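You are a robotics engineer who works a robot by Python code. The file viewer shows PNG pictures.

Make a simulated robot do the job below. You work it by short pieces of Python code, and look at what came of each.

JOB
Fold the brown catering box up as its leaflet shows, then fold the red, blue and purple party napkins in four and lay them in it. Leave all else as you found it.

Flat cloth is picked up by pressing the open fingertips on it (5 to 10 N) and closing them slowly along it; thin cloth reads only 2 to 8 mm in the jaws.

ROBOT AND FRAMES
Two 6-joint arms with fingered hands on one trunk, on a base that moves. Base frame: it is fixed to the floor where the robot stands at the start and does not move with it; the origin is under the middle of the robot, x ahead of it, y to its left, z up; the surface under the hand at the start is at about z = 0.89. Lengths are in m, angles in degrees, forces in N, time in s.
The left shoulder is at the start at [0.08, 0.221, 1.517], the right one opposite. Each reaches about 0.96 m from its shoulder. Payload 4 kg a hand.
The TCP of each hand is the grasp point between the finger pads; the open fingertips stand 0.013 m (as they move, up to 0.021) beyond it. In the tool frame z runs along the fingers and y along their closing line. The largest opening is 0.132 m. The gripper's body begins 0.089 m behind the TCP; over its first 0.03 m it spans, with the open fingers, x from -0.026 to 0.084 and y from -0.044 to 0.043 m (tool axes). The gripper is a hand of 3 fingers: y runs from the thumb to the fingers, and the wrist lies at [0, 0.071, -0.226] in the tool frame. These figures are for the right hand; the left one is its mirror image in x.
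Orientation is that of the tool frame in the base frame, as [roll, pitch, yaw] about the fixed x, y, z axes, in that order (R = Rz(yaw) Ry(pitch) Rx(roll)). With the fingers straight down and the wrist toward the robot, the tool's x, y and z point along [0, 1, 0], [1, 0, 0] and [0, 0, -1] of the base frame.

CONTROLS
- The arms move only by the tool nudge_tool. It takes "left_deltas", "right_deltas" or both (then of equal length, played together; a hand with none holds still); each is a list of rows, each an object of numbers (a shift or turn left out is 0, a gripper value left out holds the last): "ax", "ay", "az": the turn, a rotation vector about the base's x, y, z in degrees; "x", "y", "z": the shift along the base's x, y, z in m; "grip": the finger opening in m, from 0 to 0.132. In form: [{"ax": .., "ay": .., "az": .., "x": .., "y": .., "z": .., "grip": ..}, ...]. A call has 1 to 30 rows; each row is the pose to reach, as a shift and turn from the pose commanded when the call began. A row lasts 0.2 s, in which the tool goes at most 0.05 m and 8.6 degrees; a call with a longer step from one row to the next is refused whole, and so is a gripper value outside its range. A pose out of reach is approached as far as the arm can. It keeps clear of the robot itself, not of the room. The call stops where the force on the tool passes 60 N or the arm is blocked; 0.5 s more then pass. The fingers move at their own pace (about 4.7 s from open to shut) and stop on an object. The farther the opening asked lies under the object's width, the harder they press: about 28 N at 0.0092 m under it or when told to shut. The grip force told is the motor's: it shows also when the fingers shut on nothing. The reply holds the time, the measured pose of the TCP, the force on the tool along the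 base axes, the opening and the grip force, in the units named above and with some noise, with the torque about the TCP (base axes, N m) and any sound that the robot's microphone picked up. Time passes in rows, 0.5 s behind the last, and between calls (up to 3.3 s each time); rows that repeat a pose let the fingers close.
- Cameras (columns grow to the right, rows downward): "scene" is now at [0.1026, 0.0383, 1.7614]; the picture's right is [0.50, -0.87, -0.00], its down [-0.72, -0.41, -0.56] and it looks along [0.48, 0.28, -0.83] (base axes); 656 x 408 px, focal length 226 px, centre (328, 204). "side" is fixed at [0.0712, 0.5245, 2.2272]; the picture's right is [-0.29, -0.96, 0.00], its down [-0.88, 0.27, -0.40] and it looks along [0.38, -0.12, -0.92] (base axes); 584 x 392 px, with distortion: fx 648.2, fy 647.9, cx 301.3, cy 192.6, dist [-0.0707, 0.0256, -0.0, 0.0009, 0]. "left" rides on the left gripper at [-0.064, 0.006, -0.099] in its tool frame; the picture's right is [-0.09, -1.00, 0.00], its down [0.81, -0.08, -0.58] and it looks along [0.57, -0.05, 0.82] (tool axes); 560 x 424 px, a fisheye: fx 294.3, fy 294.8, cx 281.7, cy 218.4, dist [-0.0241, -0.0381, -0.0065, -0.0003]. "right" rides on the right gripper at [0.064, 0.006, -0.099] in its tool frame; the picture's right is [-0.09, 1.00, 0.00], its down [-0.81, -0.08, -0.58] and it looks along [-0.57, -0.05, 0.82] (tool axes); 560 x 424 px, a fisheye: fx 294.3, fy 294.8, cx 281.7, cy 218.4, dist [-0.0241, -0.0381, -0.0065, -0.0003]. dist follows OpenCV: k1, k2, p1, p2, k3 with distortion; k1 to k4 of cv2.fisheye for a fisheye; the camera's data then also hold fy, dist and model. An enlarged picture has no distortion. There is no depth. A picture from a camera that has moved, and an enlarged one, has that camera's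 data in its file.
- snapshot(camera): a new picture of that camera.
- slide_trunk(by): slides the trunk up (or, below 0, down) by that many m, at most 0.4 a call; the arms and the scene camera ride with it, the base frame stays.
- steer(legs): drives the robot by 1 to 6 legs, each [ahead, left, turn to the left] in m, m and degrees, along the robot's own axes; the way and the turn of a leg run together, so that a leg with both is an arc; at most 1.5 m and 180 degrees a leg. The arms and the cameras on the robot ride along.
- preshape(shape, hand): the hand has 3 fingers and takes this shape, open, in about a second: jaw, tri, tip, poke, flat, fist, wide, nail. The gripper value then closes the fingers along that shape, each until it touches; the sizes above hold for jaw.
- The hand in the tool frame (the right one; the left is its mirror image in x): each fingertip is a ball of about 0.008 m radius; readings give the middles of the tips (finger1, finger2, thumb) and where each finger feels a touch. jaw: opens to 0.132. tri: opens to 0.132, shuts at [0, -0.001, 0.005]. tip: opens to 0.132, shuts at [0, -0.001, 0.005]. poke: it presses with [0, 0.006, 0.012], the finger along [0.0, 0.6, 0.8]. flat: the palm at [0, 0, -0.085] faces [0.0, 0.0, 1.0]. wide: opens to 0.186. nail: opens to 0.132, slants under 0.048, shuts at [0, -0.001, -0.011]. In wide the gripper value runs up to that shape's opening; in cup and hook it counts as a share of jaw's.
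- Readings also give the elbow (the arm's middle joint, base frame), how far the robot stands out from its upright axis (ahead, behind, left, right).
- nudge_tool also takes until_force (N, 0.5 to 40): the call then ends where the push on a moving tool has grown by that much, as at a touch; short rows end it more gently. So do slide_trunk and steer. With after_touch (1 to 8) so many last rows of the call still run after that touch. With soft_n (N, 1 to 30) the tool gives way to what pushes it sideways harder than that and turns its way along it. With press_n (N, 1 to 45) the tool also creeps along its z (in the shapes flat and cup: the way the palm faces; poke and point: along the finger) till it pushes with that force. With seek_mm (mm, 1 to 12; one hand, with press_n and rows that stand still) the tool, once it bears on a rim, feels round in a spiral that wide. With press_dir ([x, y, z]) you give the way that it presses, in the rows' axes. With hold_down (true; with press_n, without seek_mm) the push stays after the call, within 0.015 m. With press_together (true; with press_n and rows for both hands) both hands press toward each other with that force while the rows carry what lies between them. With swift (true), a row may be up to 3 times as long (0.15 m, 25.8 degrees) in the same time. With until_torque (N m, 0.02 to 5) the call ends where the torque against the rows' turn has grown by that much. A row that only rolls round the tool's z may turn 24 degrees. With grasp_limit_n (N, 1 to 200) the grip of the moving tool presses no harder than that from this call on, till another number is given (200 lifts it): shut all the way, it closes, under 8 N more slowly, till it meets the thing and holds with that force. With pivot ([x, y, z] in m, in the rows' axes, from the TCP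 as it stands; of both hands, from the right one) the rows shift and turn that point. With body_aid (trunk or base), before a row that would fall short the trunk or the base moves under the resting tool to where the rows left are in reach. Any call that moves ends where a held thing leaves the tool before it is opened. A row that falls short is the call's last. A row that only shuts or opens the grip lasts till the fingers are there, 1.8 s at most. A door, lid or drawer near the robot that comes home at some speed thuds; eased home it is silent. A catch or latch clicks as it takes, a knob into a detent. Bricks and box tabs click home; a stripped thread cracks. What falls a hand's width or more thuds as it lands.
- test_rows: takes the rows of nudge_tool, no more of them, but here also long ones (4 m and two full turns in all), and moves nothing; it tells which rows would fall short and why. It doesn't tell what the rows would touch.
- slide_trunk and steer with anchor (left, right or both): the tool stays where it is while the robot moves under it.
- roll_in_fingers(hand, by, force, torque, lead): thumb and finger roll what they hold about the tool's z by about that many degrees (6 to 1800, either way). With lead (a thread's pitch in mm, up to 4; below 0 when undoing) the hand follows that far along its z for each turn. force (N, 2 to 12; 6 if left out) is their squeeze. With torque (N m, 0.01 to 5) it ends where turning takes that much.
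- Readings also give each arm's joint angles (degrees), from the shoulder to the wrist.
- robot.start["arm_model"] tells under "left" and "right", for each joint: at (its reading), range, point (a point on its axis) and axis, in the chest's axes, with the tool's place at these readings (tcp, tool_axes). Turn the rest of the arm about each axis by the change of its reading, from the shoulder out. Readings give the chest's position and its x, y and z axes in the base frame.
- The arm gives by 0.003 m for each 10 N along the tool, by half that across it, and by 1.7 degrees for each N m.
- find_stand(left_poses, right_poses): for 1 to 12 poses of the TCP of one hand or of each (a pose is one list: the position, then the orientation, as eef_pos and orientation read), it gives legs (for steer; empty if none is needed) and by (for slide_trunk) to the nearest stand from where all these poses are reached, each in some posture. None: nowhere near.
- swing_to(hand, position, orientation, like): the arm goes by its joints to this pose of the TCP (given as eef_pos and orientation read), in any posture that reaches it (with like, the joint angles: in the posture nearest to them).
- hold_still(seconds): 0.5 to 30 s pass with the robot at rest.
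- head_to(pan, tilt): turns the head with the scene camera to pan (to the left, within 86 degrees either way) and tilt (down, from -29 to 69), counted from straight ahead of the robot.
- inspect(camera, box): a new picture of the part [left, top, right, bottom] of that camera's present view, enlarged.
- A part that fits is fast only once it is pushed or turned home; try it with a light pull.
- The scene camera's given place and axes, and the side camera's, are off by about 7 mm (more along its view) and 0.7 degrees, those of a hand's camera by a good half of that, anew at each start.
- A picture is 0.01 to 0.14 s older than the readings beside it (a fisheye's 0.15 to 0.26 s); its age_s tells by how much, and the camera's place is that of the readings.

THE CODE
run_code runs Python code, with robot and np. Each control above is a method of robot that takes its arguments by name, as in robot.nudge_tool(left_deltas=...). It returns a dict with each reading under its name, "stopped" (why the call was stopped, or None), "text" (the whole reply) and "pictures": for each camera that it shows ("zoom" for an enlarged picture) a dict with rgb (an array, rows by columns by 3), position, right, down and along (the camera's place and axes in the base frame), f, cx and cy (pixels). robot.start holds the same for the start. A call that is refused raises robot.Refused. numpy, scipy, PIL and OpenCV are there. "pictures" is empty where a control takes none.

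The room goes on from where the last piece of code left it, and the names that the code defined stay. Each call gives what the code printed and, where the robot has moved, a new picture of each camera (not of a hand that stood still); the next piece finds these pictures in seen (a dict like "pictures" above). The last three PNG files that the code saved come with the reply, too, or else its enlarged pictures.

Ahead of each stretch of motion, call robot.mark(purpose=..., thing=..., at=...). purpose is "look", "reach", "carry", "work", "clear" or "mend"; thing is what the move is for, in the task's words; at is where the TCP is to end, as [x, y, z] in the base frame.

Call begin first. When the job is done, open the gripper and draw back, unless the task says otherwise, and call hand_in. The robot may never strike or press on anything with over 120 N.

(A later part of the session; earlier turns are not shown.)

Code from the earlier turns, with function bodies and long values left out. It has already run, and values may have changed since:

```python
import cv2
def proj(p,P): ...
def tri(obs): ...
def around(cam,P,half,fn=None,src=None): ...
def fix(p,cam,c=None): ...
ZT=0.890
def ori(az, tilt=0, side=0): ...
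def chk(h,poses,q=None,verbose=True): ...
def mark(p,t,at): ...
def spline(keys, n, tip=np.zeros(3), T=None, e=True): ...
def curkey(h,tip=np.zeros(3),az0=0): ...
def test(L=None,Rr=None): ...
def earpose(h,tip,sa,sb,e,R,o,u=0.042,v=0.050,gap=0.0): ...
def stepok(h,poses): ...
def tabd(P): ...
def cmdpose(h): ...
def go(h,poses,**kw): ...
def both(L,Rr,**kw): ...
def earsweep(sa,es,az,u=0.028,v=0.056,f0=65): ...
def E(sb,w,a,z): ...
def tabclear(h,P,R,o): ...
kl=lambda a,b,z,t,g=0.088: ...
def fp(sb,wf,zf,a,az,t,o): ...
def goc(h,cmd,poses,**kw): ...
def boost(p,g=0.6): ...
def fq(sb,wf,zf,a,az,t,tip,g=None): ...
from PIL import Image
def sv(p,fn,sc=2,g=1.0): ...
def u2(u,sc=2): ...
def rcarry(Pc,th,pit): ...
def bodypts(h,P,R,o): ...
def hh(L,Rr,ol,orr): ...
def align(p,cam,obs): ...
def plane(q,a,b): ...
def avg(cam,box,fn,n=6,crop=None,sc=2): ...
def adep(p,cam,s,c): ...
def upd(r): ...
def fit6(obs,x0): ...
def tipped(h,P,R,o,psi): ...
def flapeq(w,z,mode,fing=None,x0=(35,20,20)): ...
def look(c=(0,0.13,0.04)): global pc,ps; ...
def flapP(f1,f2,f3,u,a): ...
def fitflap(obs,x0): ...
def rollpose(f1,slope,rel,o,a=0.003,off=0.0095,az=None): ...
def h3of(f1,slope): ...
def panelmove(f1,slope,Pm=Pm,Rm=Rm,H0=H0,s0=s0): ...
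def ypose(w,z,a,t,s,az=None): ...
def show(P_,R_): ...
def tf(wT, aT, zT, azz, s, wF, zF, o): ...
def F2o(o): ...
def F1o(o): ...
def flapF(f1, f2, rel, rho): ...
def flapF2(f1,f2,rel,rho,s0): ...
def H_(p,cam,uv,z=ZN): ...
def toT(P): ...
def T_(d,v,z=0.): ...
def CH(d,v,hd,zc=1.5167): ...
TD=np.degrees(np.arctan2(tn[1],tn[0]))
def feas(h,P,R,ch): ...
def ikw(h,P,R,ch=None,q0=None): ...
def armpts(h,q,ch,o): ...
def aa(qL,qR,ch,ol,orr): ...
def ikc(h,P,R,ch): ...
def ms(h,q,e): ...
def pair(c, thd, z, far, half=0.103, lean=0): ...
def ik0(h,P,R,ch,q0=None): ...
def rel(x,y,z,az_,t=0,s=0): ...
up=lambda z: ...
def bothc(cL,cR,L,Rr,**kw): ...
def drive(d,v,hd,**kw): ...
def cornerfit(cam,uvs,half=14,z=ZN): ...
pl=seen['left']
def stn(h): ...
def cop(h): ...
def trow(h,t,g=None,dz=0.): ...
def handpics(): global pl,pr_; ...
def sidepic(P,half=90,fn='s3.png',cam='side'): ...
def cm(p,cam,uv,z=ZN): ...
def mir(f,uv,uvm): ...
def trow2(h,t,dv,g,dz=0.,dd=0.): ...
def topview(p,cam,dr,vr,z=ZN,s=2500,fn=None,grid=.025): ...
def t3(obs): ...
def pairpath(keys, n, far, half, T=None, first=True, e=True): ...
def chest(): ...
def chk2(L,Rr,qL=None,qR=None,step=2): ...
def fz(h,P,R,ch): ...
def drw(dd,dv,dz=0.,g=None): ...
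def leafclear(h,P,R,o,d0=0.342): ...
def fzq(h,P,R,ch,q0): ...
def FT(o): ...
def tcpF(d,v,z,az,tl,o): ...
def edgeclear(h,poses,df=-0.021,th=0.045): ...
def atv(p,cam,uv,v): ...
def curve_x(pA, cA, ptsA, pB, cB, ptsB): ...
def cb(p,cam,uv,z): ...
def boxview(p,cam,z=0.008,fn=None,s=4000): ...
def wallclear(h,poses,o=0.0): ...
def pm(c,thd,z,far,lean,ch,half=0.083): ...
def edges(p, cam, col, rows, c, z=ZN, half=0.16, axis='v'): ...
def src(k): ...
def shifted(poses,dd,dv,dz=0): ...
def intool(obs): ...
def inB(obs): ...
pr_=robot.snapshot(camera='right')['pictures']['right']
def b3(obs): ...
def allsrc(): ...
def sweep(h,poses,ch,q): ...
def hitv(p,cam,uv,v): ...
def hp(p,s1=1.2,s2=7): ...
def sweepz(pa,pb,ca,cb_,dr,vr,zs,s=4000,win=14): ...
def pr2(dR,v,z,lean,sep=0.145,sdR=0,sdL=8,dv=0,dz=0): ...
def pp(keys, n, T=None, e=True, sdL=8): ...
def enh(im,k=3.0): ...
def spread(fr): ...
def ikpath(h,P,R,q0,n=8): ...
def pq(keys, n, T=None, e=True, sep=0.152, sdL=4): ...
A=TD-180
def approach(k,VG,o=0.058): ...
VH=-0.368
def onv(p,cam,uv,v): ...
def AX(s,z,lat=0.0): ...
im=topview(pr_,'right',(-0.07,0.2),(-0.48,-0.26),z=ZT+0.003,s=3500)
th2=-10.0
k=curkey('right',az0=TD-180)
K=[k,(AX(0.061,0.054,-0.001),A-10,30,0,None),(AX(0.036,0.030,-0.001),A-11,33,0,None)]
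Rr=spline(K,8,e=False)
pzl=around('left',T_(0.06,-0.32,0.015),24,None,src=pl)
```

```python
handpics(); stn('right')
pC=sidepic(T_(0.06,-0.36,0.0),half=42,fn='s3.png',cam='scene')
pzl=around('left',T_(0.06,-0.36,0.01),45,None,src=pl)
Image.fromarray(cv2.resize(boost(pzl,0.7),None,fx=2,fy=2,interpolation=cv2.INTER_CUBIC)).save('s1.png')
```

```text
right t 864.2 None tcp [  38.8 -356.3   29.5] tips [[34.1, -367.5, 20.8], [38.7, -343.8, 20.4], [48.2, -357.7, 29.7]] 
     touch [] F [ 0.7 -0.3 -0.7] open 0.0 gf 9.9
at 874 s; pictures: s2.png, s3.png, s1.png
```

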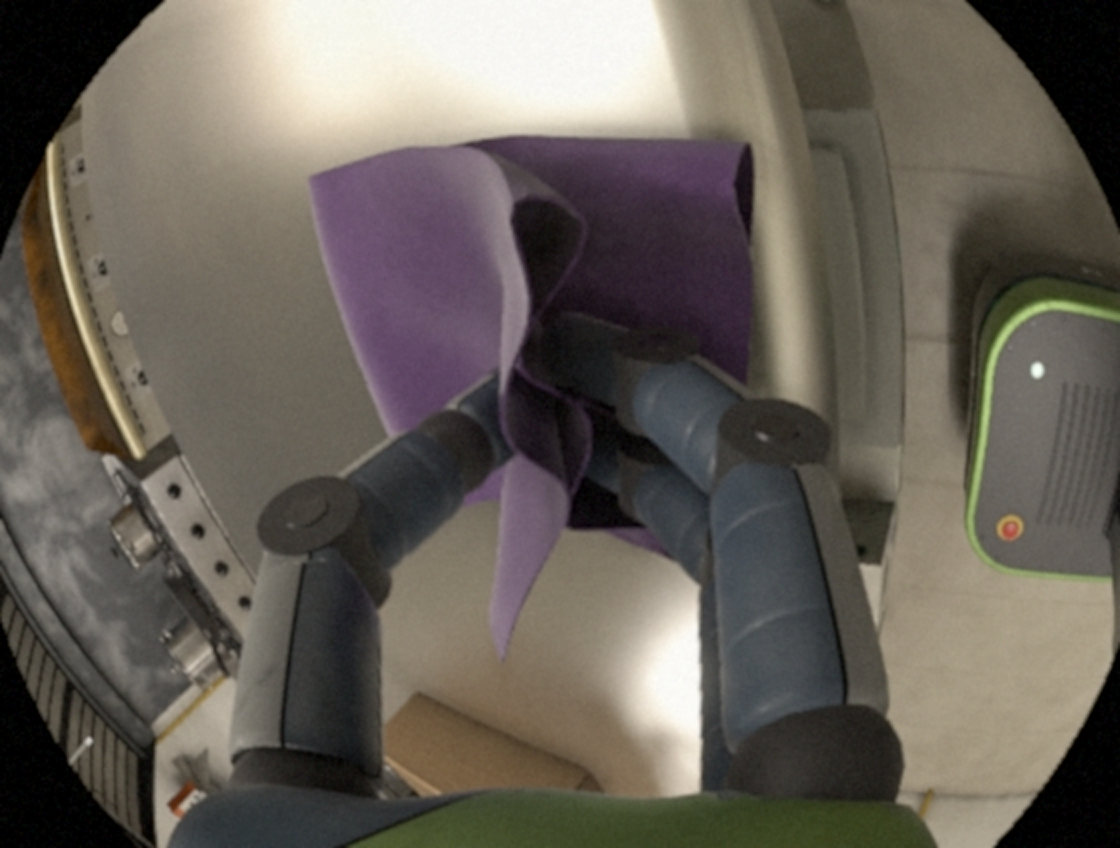

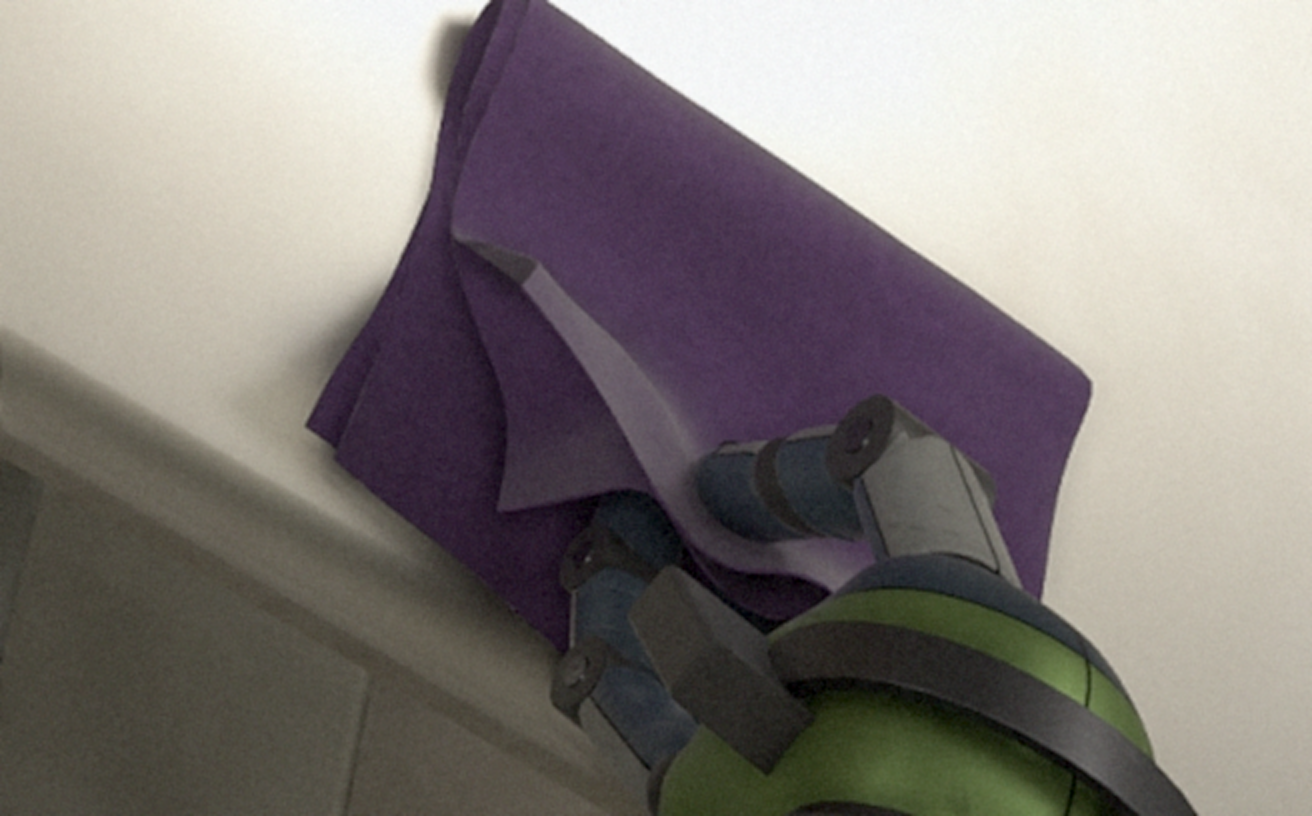

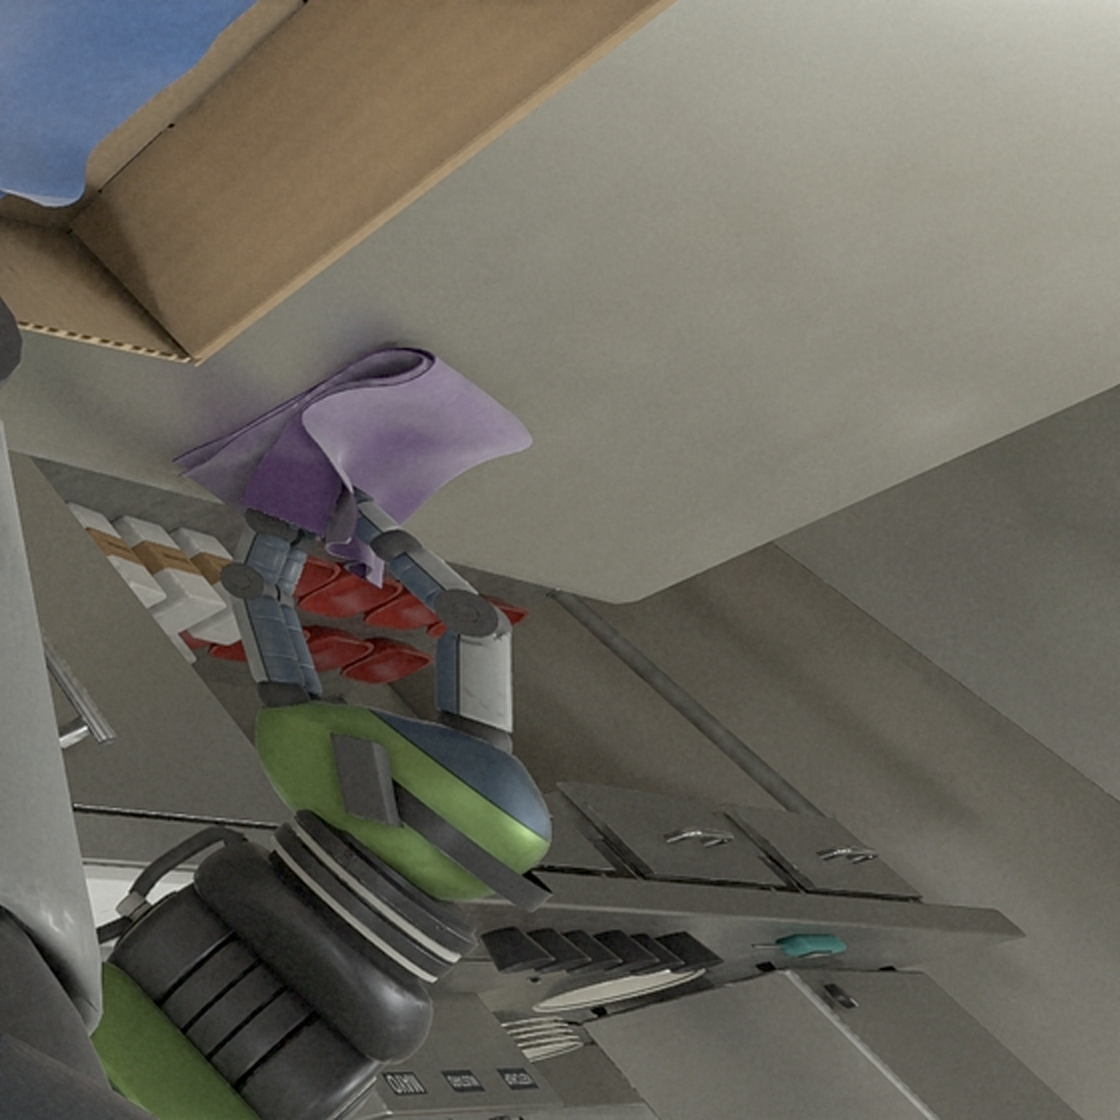

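```python
def toAX(p):
    c,s_=np.cos(np.radians(th2)),np.sin(np.radians(th2)); x=p[0]-3; y=p[1]+349
    return np.round([x*c+y*s_,-x*s_+y*c]+list(p[2:]),1)
def T3(name,obs):
    P,e=t3(obs); print(name,P,'AX',toAX(P),e)
T3('right fold',[(pC,'scene',(1090,383)),(pr_,'right',(310,179)),(pzl,'left',(531,440))])
T3('lower hem bottom',[(pC,'scene',(306,426)),(pzl,'left',(173,461))])
T3('lower hem 2nd',[(pC,'scene',(336,459)),(pzl,'left',(183,475)),(pr_,'right',(670,556))])
T3('inner corner',[(pC,'scene',(498,511)),(pzl,'left',(240,503))])
T3('outer corner',[(pC,'scene',(540,263)),(pr_,'right',(503,660)),(pzl,'left',(348,462))])
print('hem fold',toAX(cm(pC,'scene',(500,0),ZT+0.008)),toAX(cm(pC,'scene',(535,0),ZT+0.008)))
print('lower right',toAX(cm(pr_,'right',(750,143),ZT+0.004)))
pC2=sidepic(T_(0.07,-0.345,0.0),half=52,fn='s3.png',cam='scene')
pzl2=around('left',T_(0.06,-0.35,0.015),20,None,src=pl)
Image.fromarray(cv2.resize(boost(pzl2,0.7),None,fx=2,fy=2,interpolation=cv2.INTER_CUBIC)).save('s1.png')
pzr=robot.inspect(camera='right',box=[140,50,400,340])['pictures']['zoom']
Image.fromarray(cv2.resize(boost(pzr,0.55),None,fx=2,fy=2,interpolation=cv2.INTER_CUBIC)).save('s2.png')
```

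```text
right fold [ 110.9 -426.1   18.7] AX [119.6 -57.2  18.7] [[-2.2, -4.9], [-3.5, -2.0], [-3.5, -0.1]]
lower hem bottom [  19.2 -286.4    1. ] AX [ 5.1 64.5  1. ] [[2.8, -1.4], [-1.0, 0.1]]
lower hem 2nd [  19.5 -294.7    5.2] AX [ 6.8 56.3  5.2] [[20.6, -14.6], [5.8, -4.1], [27.5, 8.9]]
inner corner [  19.1 -318.7   18.8] AX [10.6 32.6 18.8] [[3.8, -2.3], [-1.7, 0.1]]
outer corner [  66.4 -295.1   44.8] AX [53.1 64.1 44.8] [[-46.2, -41.9], [-11.1, -40.8], [-0.3, 31.1]]
hem fold [116.1  66.1] [121.5  59.8]
lower right [ -2.5 -57. ]
at 874 s; pictures: s3.png, s1.png, s2.png
```

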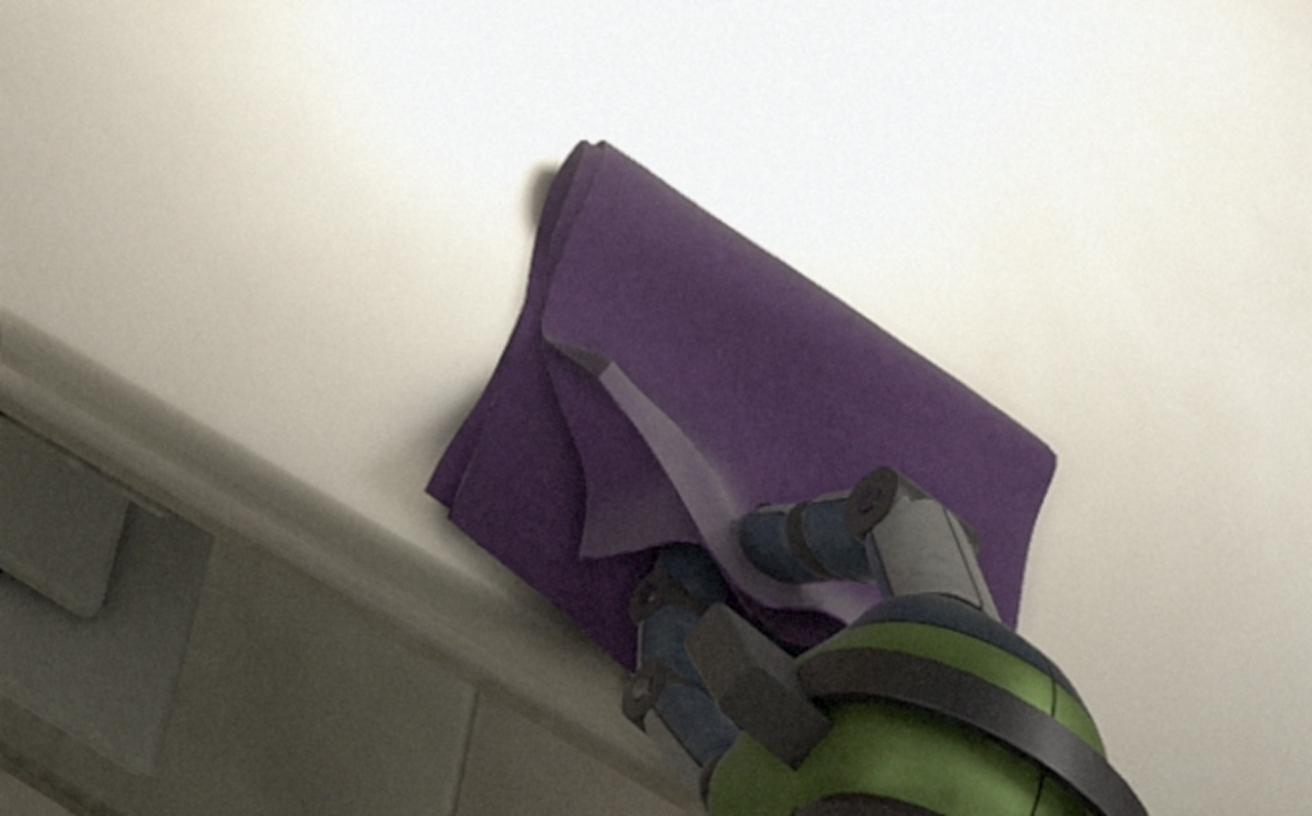

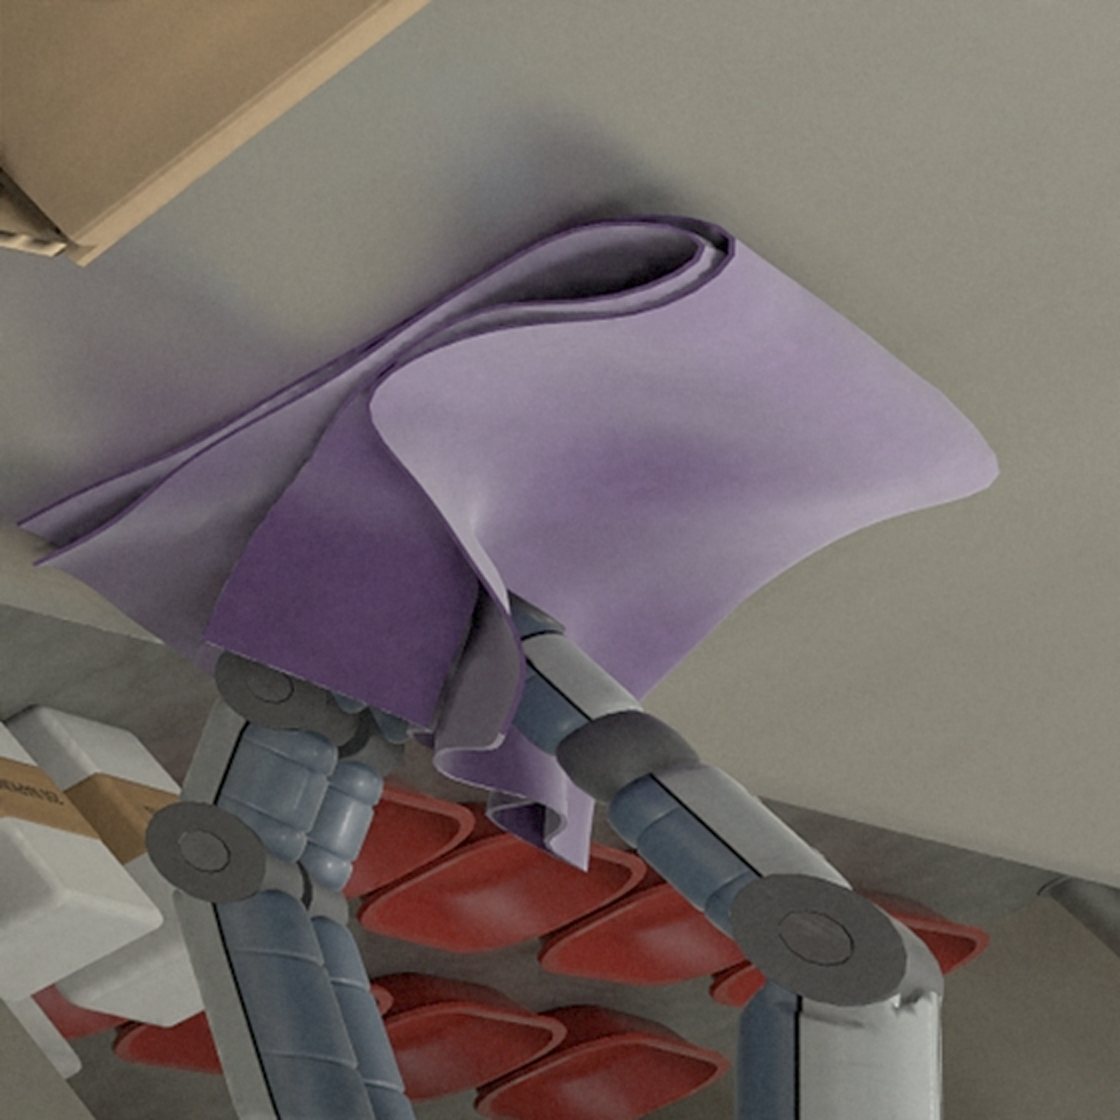

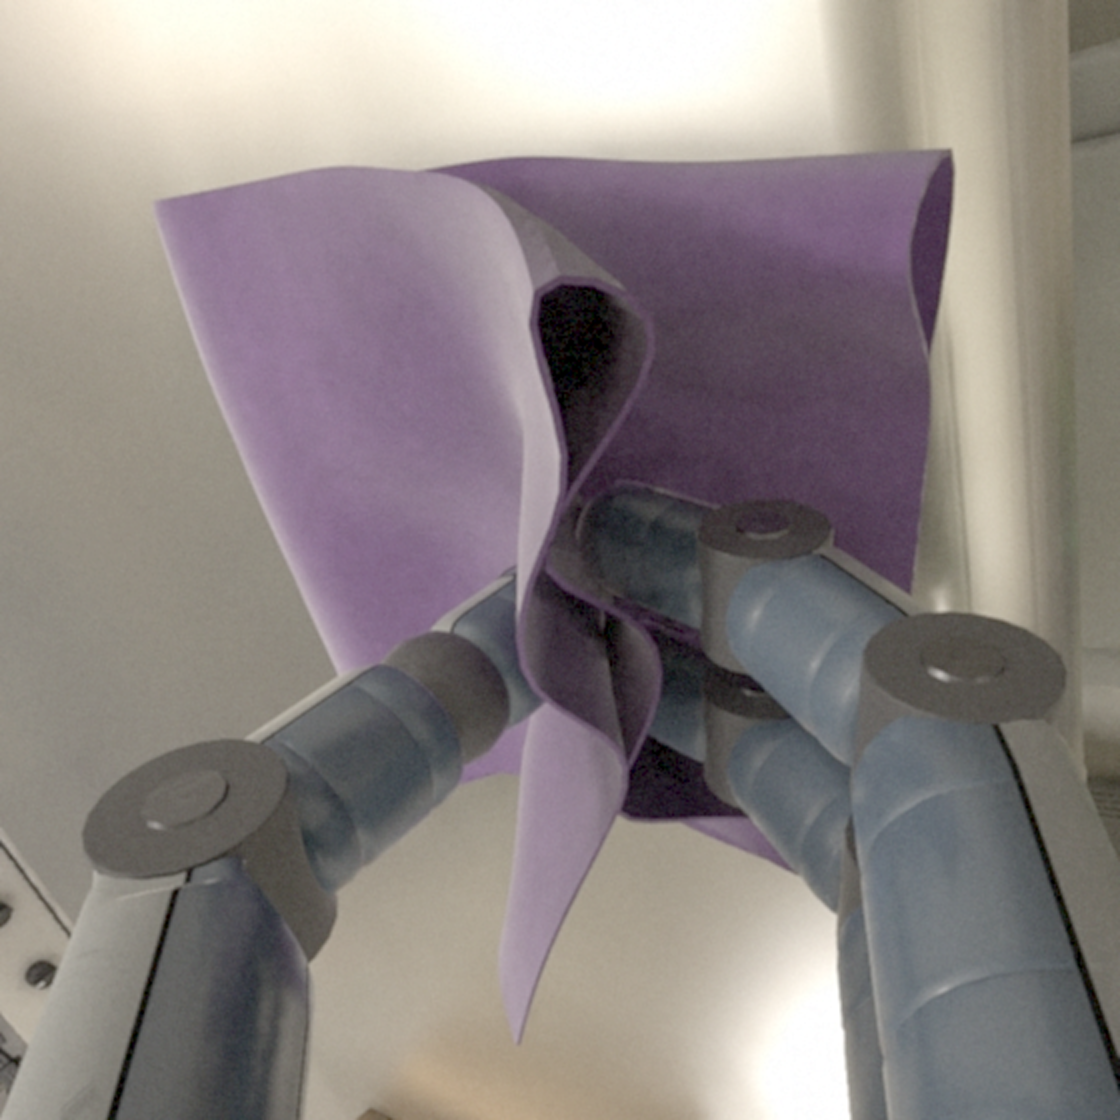

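```python
T3('outer corner',[(pC2,'scene',(610,363)),(pzr,'right',(518,1043))])
P=tri([(fix(pC2,'scene'),u2((610,363))),(fix(pzr,'right'),u2((518,1043)))]); print(2*np.array(proj(fix(pzl2,'left'),P)))
T3('hem fold',[(pC2,'scene',(603,142)),(pzl2,'left',(735,245))])
T3('right fold',[(pC2,'scene',(1056,455)),(pzl2,'left',(999,470)),(pzr,'right',(155,202))])
T3('lower hem bottom',[(pC2,'scene',(425,490)),(pzl2,'left',(18,524))])
T3('lower hem 2nd',[(pC2,'scene',(448,517)),(pzl2,'left',(34,566))])
T3('inner corner',[(pC2,'scene',(580,556)),(pzl2,'left',(205,638))])
T3('bend',[(pC2,'scene',(543,330)),(pzl2,'left',(372,400))])
T3('top right end',[(pzr,'right',(570,280)),(pzl2,'left',(585,870))])
print('lower right',toAX(cm(pzr,'right',(951,150),ZT+0.008)))
print('tips',[toAX(t) for t in [[34.1, -367.5, 20.8], [38.7, -343.8, 20.4], [48.2, -357.7, 29.7]]])
```

```text
outer corner [  54.5 -297.    58.2] AX [41.7 60.2 58.2] [[-8.7, 6.4], [-18.7, -2.9]]
[508.6581 724.9397]
hem fold [ 132.  -306.9   14.1] AX [119.7  63.9  14.1] [[2.1, -1.4], [-3.5, 0.2]]
right fold [ 111.  -426.5   18.8] AX [119.8 -57.6  18.8] [[-0.6, -1.7], [-10.2, -2.3], [-9.5, -3.2]]
lower hem bottom [  19.4 -286.3    1.1] AX [ 5.3 64.6  1.1] [[1.9, -1.0], [-2.0, 0.3]]
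lower hem 2nd [  14.7 -291.1    6.1] AX [ 1.5 59.1  6.1] [[2.2, -1.1], [-2.6, 0.3]]
inner corner [  20.  -318.6   19. ] AX [11.5 32.9 19. ] [[2.9, -1.7], [-4.2, 0.2]]
bend [  75.1 -304.4    6.9] AX [63.3 56.4  6.9] [[1.8, -1.0], [-2.0, 0.2]]
top right end [  13.2 -405.4   47.2] AX [ 19.8 -53.8  47.2] [[-32.2, -4.4], [-20.8, -3.0]]
lower right [ -3.8 -57.3]
tips [array([ 33.8, -12.8,  20.8]), array([34.3, 11.3, 20.4]), array([46. , -0.7, 29.7])]
at 874 s; pictures: none, as the robot has not moved
```

```python
def AXF(s,lat,z,az,tl,o):
    R=ori(az,tl); return (AX(s/1000,z/1000,lat/1000)-R@FT(o),R,o)
path=[(31,-0.7,20,33,0.0),(27,0,19,33,0.005),(24,5,18.5,31,0.011),(21,13,18,29,0.017),(18,22,18,27,0.023),(14,31,18,24,0.029),(9,38,18,21,0.035)]
Rr=[AXF(s,l,z,A-11,tl,o) for s,l,z,tl,o in path]
print([toAX(1000*toT(P+R@np.array([0,-g/2-0.008,0.004]))).tolist() for P,R,g in Rr])
assert test(None,Rr) and stepok('right',Rr); chk('right',Rr)
mark('clear','purple napkin',Rr[-1][0])
r=go('right',Rr); stn('right')
def look3(half=52):
    global pC2,pzl2,pzr
    handpics()
    pC2=sidepic(T_(0.05,-0.35,0.0),half=half,fn='s3.png',cam='scene')
    pzl2=around('left',T_(0.05,-0.35,0.015),22,None,src=pl)
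    Image.fromarray(cv2.resize(boost(pzl2,0.7),None,fx=2,fy=2,interpolation=cv2.INTER_CUBIC)).save('s1.png')
look3()
```

```text
[[43.9, -0.9, 29.6], [44.1, -0.3, 31.3], [46.6, 4.6, 33.3], [49.4, 12.5, 34.9], [52.3, 21.4, 36.6], [54.7, 30.3, 37.2], [56.2, 37.2, 37.2]]
right max step [0.009 3.   ] 7
right bad [] min margin 43.3 end [ 38. -23. 100.  52. -30. 118.]
  right t 876.0 None tcp [  39.9 -316.7   31.5] tips [[16.0, -324.6, 17.5], [20.1, -300.5, 16.9], [66.0, -321.4, 36.7]] 
     touch [] F [-0.4 -0.4 -0.8] open 0.0342 gf 0.0
at 876 s; pictures: scene, right, side, s2.png, s3.png, s1.png
```

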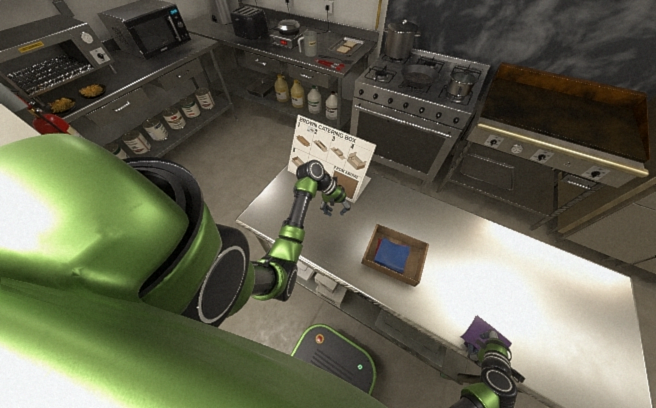

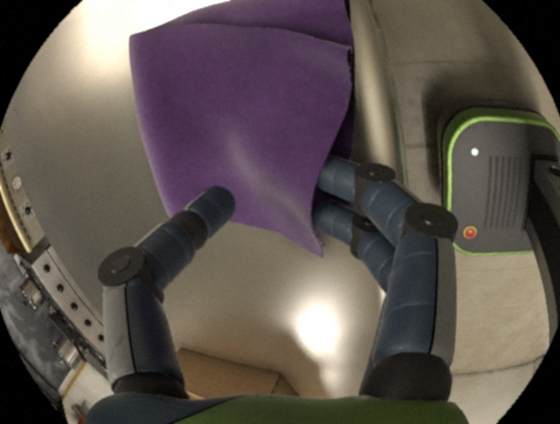

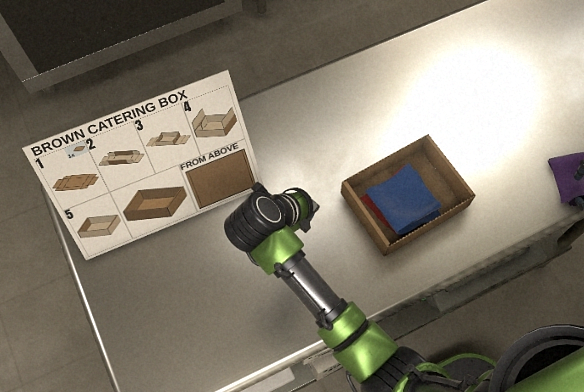

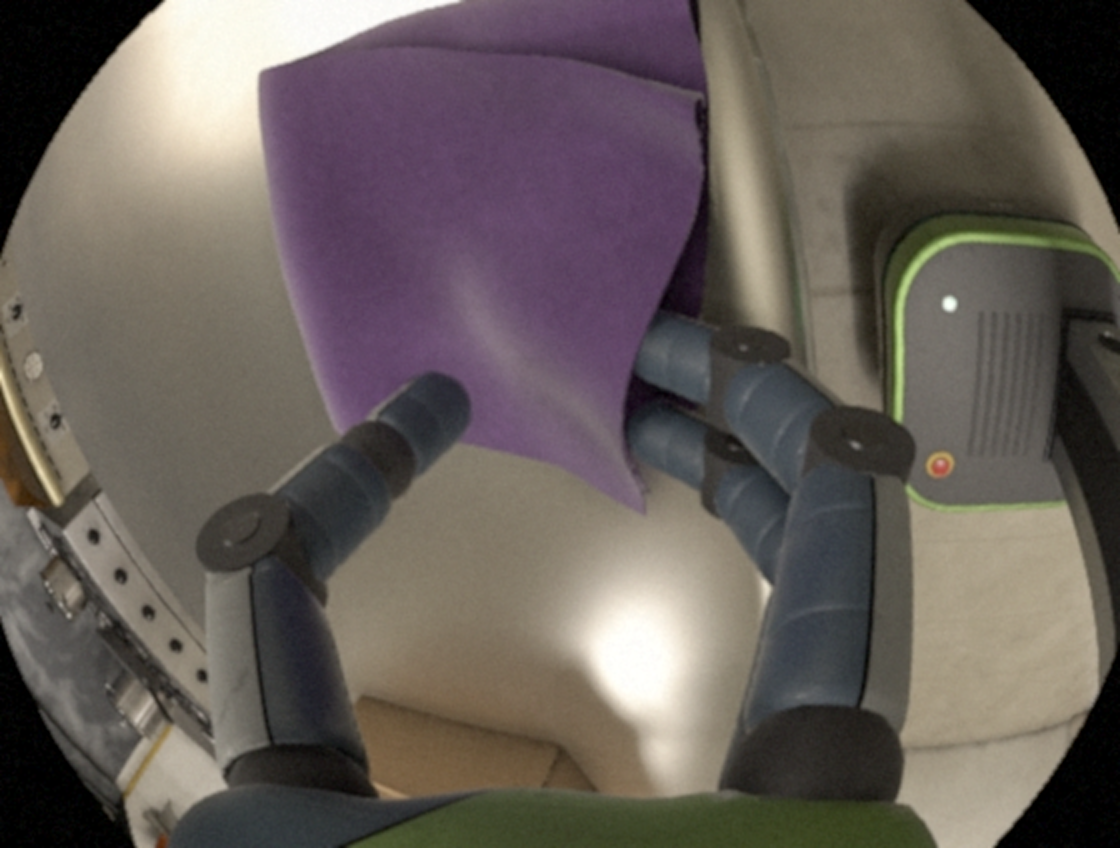

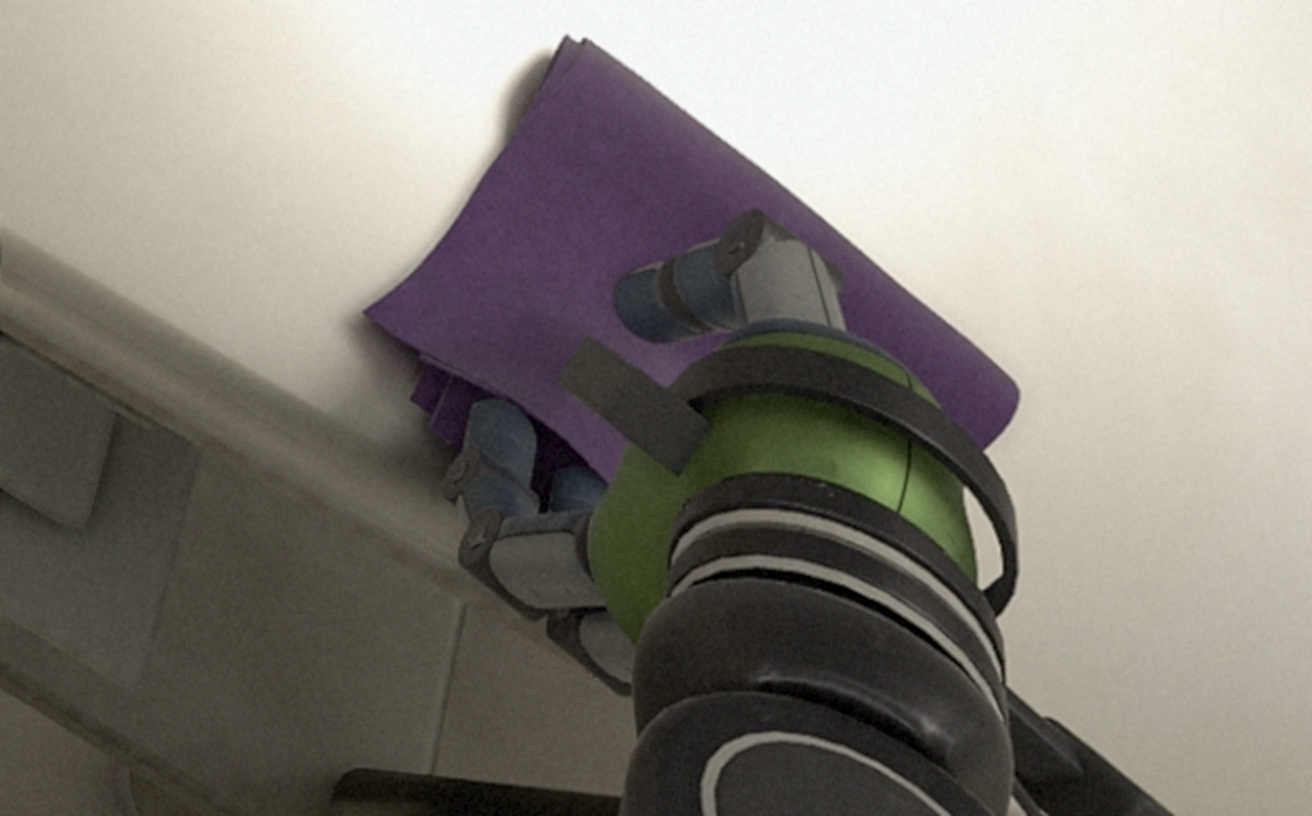

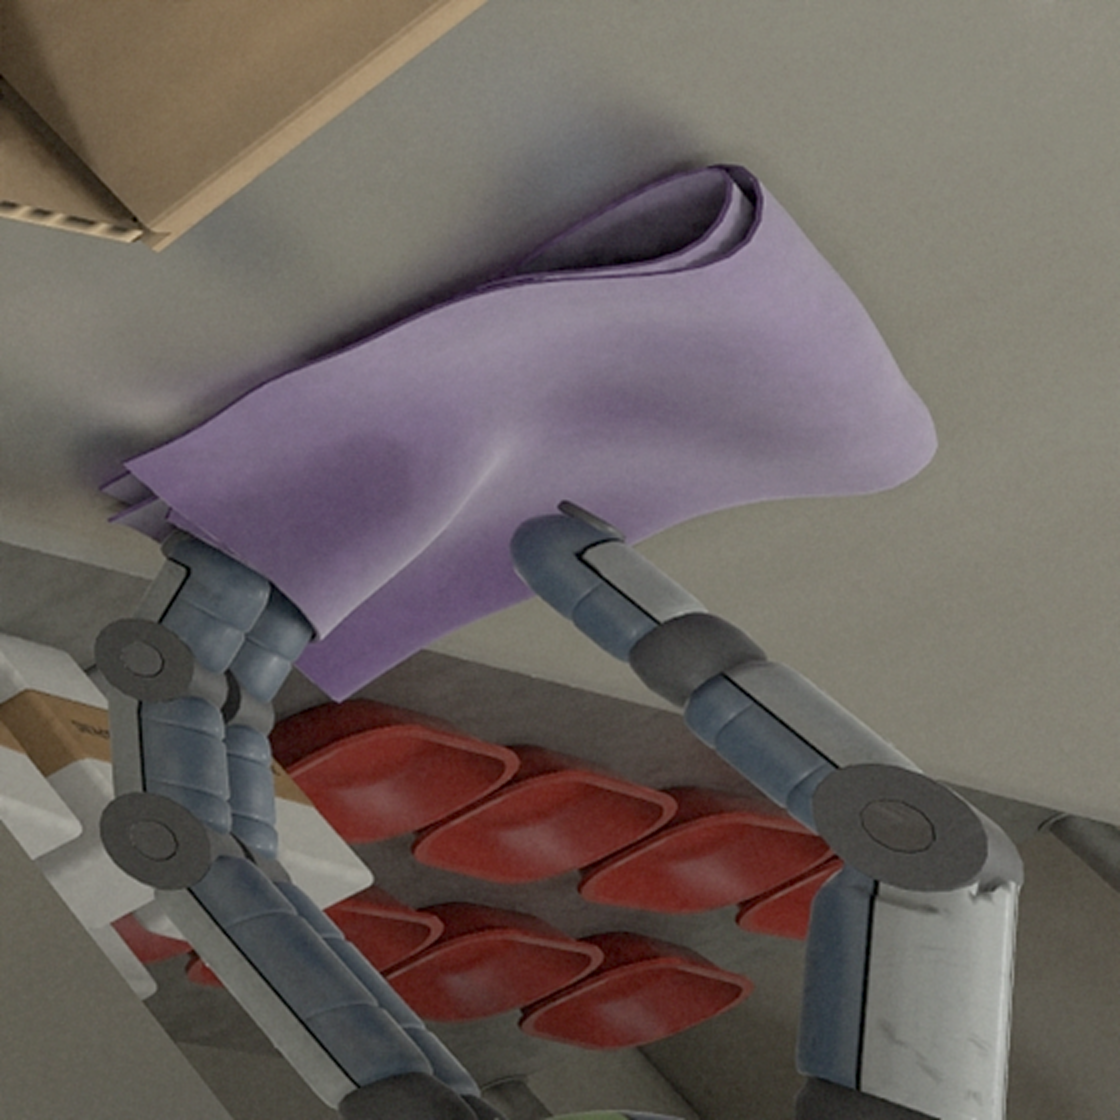

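```python
T3('outer corner',[(pC2,'scene',(362,313)),(pzl2,'left',(123,463)),(pr_,'right',(645,513))])
T3('inner corner',[(pC2,'scene',(418,357)),(pzl2,'left',(167,520))])
T3('lower hem bottom',[(pC2,'scene',(410,399)),(pzl2,'left',(98,489))])
T3('lower hem 2nd',[(pC2,'scene',(430,427)),(pzl2,'left',(107,521))])
T3('hem fold',[(pC2,'scene',(585,39)),(pzl2,'left',(762,195))])
T3('right fold',[(pC2,'scene',(1019,395)),(pzl2,'left',(937,440)),(pr_,'right',(259,76))])
print('top right',[toAX(cm(pr_,'right',(703,95),ZT+z)) for z in (0.008,0.014,0.02)])
print('lower right', toAX(cm(pzl2,'left',(341,702),ZT+0.006)))
print('tips',[toAX(t) for t in [[16.0, -324.6, 17.5], [20.1, -300.5, 16.9], [66.0, -321.4, 36.7]]])
pzr=robot.inspect(camera='right',box=[240,20,420,280])['pictures']['zoom']
Image.fromarray(cv2.resize(boost(pzr,0.5),None,fx=2,fy=2,interpolation=cv2.INTER_CUBIC)).save('s2.png')
topview(pr_,'right',(-0.05,0.17),(-0.45,-0.23),z=ZT+0.008,fn='s1.png',s=4000);
pz3=sidepic(T_(0.015,-0.295,0.012),half=18,fn='s3.png',cam='scene')
```

```text
outer corner [  32.5 -267.4    6.8] AX [14.9 85.5  6.8] [[3.1, 0.7], [-6.1, -0.6], [-1.8, 0.9]]
inner corner [  27.5 -279.9   14.2] AX [12.1 72.3 14.2] [[2.2, -1.2], [-3.1, 0.6]]
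lower hem bottom [  19.7 -285.3    1.5] AX [ 5.4 65.6  1.5] [[1.9, -0.9], [-2.2, 0.6]]
lower hem 2nd [  14.9 -290.3    4.9] AX [ 1.5 59.9  4.9] [[2.5, -1.3], [-3.4, 0.6]]
hem fold [ 137.2 -306.6    9.9] AX [124.8  65.1   9.9] [[1.9, -1.3], [-3.7, 0.7]]
right fold [ 103.1 -422.5   15.7] AX [111.3 -55.   15.7] [[-2.9, -8.6], [-12.9, 2.0], [-2.7, -4.1]]
top right [array([ -2.7, -27.2]), array([ -3.6, -27.2]), array([ -4.4, -27.4])]
lower right [ -7.6 -77.4]
tips [array([ 8.6, 26.3, 17.5]), array([ 8.4, 50.7, 16.9]), array([57.3, 38.1, 36.7])]
at 876 s; pictures: s2.png, s1.png, s3.png
```

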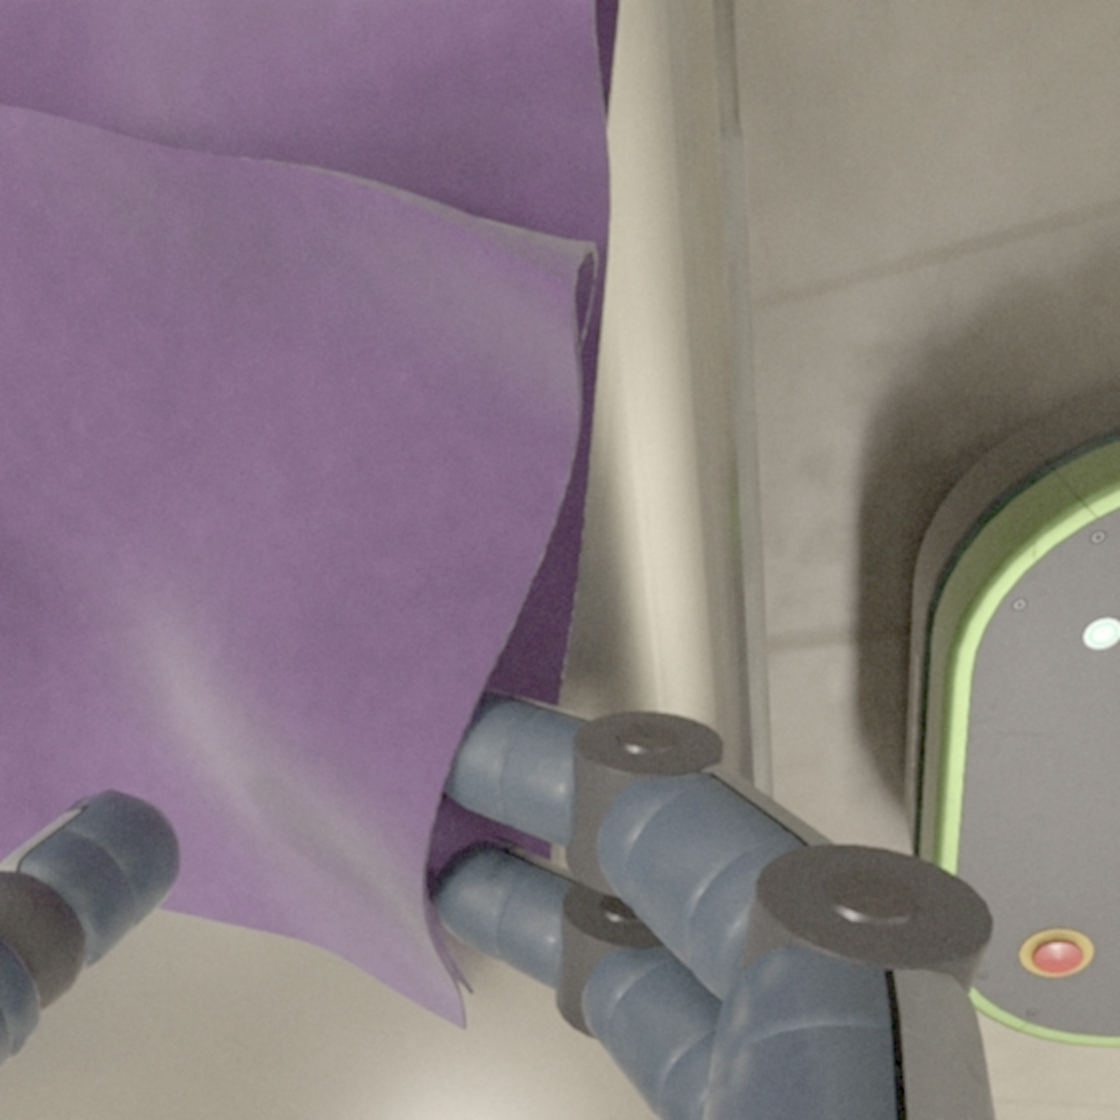

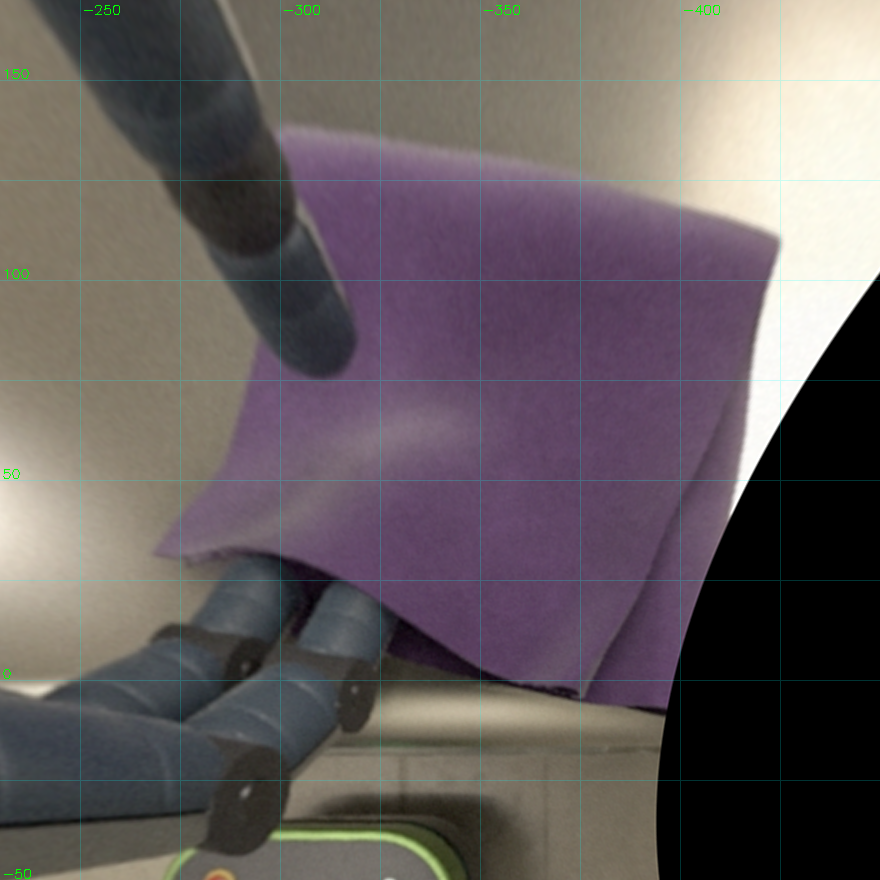

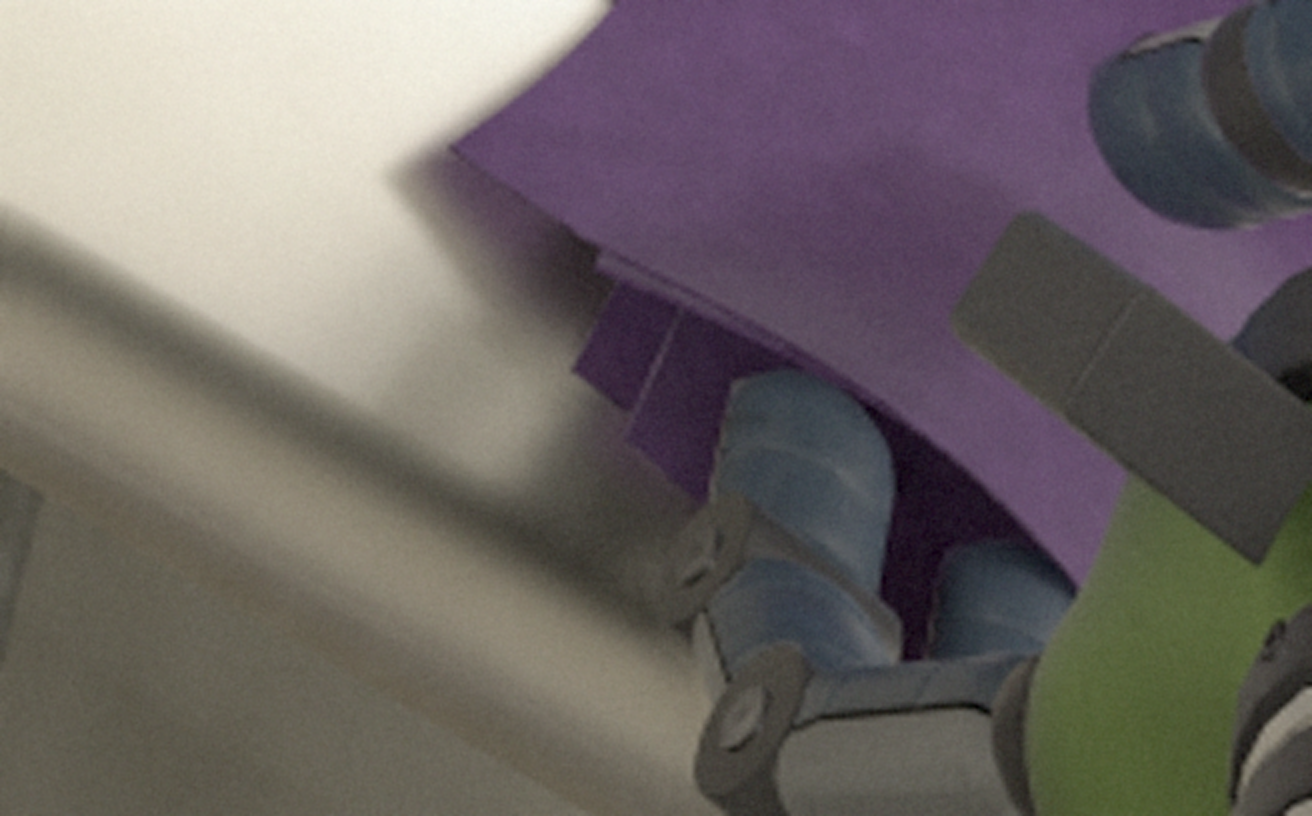

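```python
path=[(10,38,15.8,25,0.032),(14,37.5,15.3,29,0.029),(18,37,15.3,33,0.026),(22,36.5,15.5,35,0.022)]
Rr=[AXF(s,l,z,A-11,tl,o) for s,l,z,tl,o in path]
print([toAX(1000*toT(P+R@np.array([0,-g/2-0.008,0.004]))).tolist() for P,R,g in Rr])
assert test(None,Rr) and stepok('right',Rr); chk('right',Rr)
mark('mend','purple napkin',Rr[-1][0])
r=go('right',Rr); stn('right')
look3(40)
pzr=robot.inspect(camera='right',box=[200,60,420,290])['pictures']['zoom']
Image.fromarray(cv2.resize(boost(pzr,0.5),None,fx=2,fy=2,interpolation=cv2.INTER_CUBIC)).save('s2.png')
```

```text
[[53.1, 37.2, 37.0], [52.9, 36.8, 38.0], [52.7, 36.4, 39.0], [52.5, 36.0, 38.1]]
right max step [0.002 4.105] 4
right bad [] min margin 41.4 end [ 43. -24.  93.  96. -31.  74.]
  right t 877.5 None tcp [  43.4 -319.8   30.8] tips [[28.2, -329.3, 15.8], [33.4, -305.5, 16.1], [61.1, -322.9, 39.0]] 
     touch [] F [-0.2  0.1 -0.9] open 0.0229 gf 0.0
at 878 s; pictures: scene, right, side, s3.png, s1.png, s2.png
```

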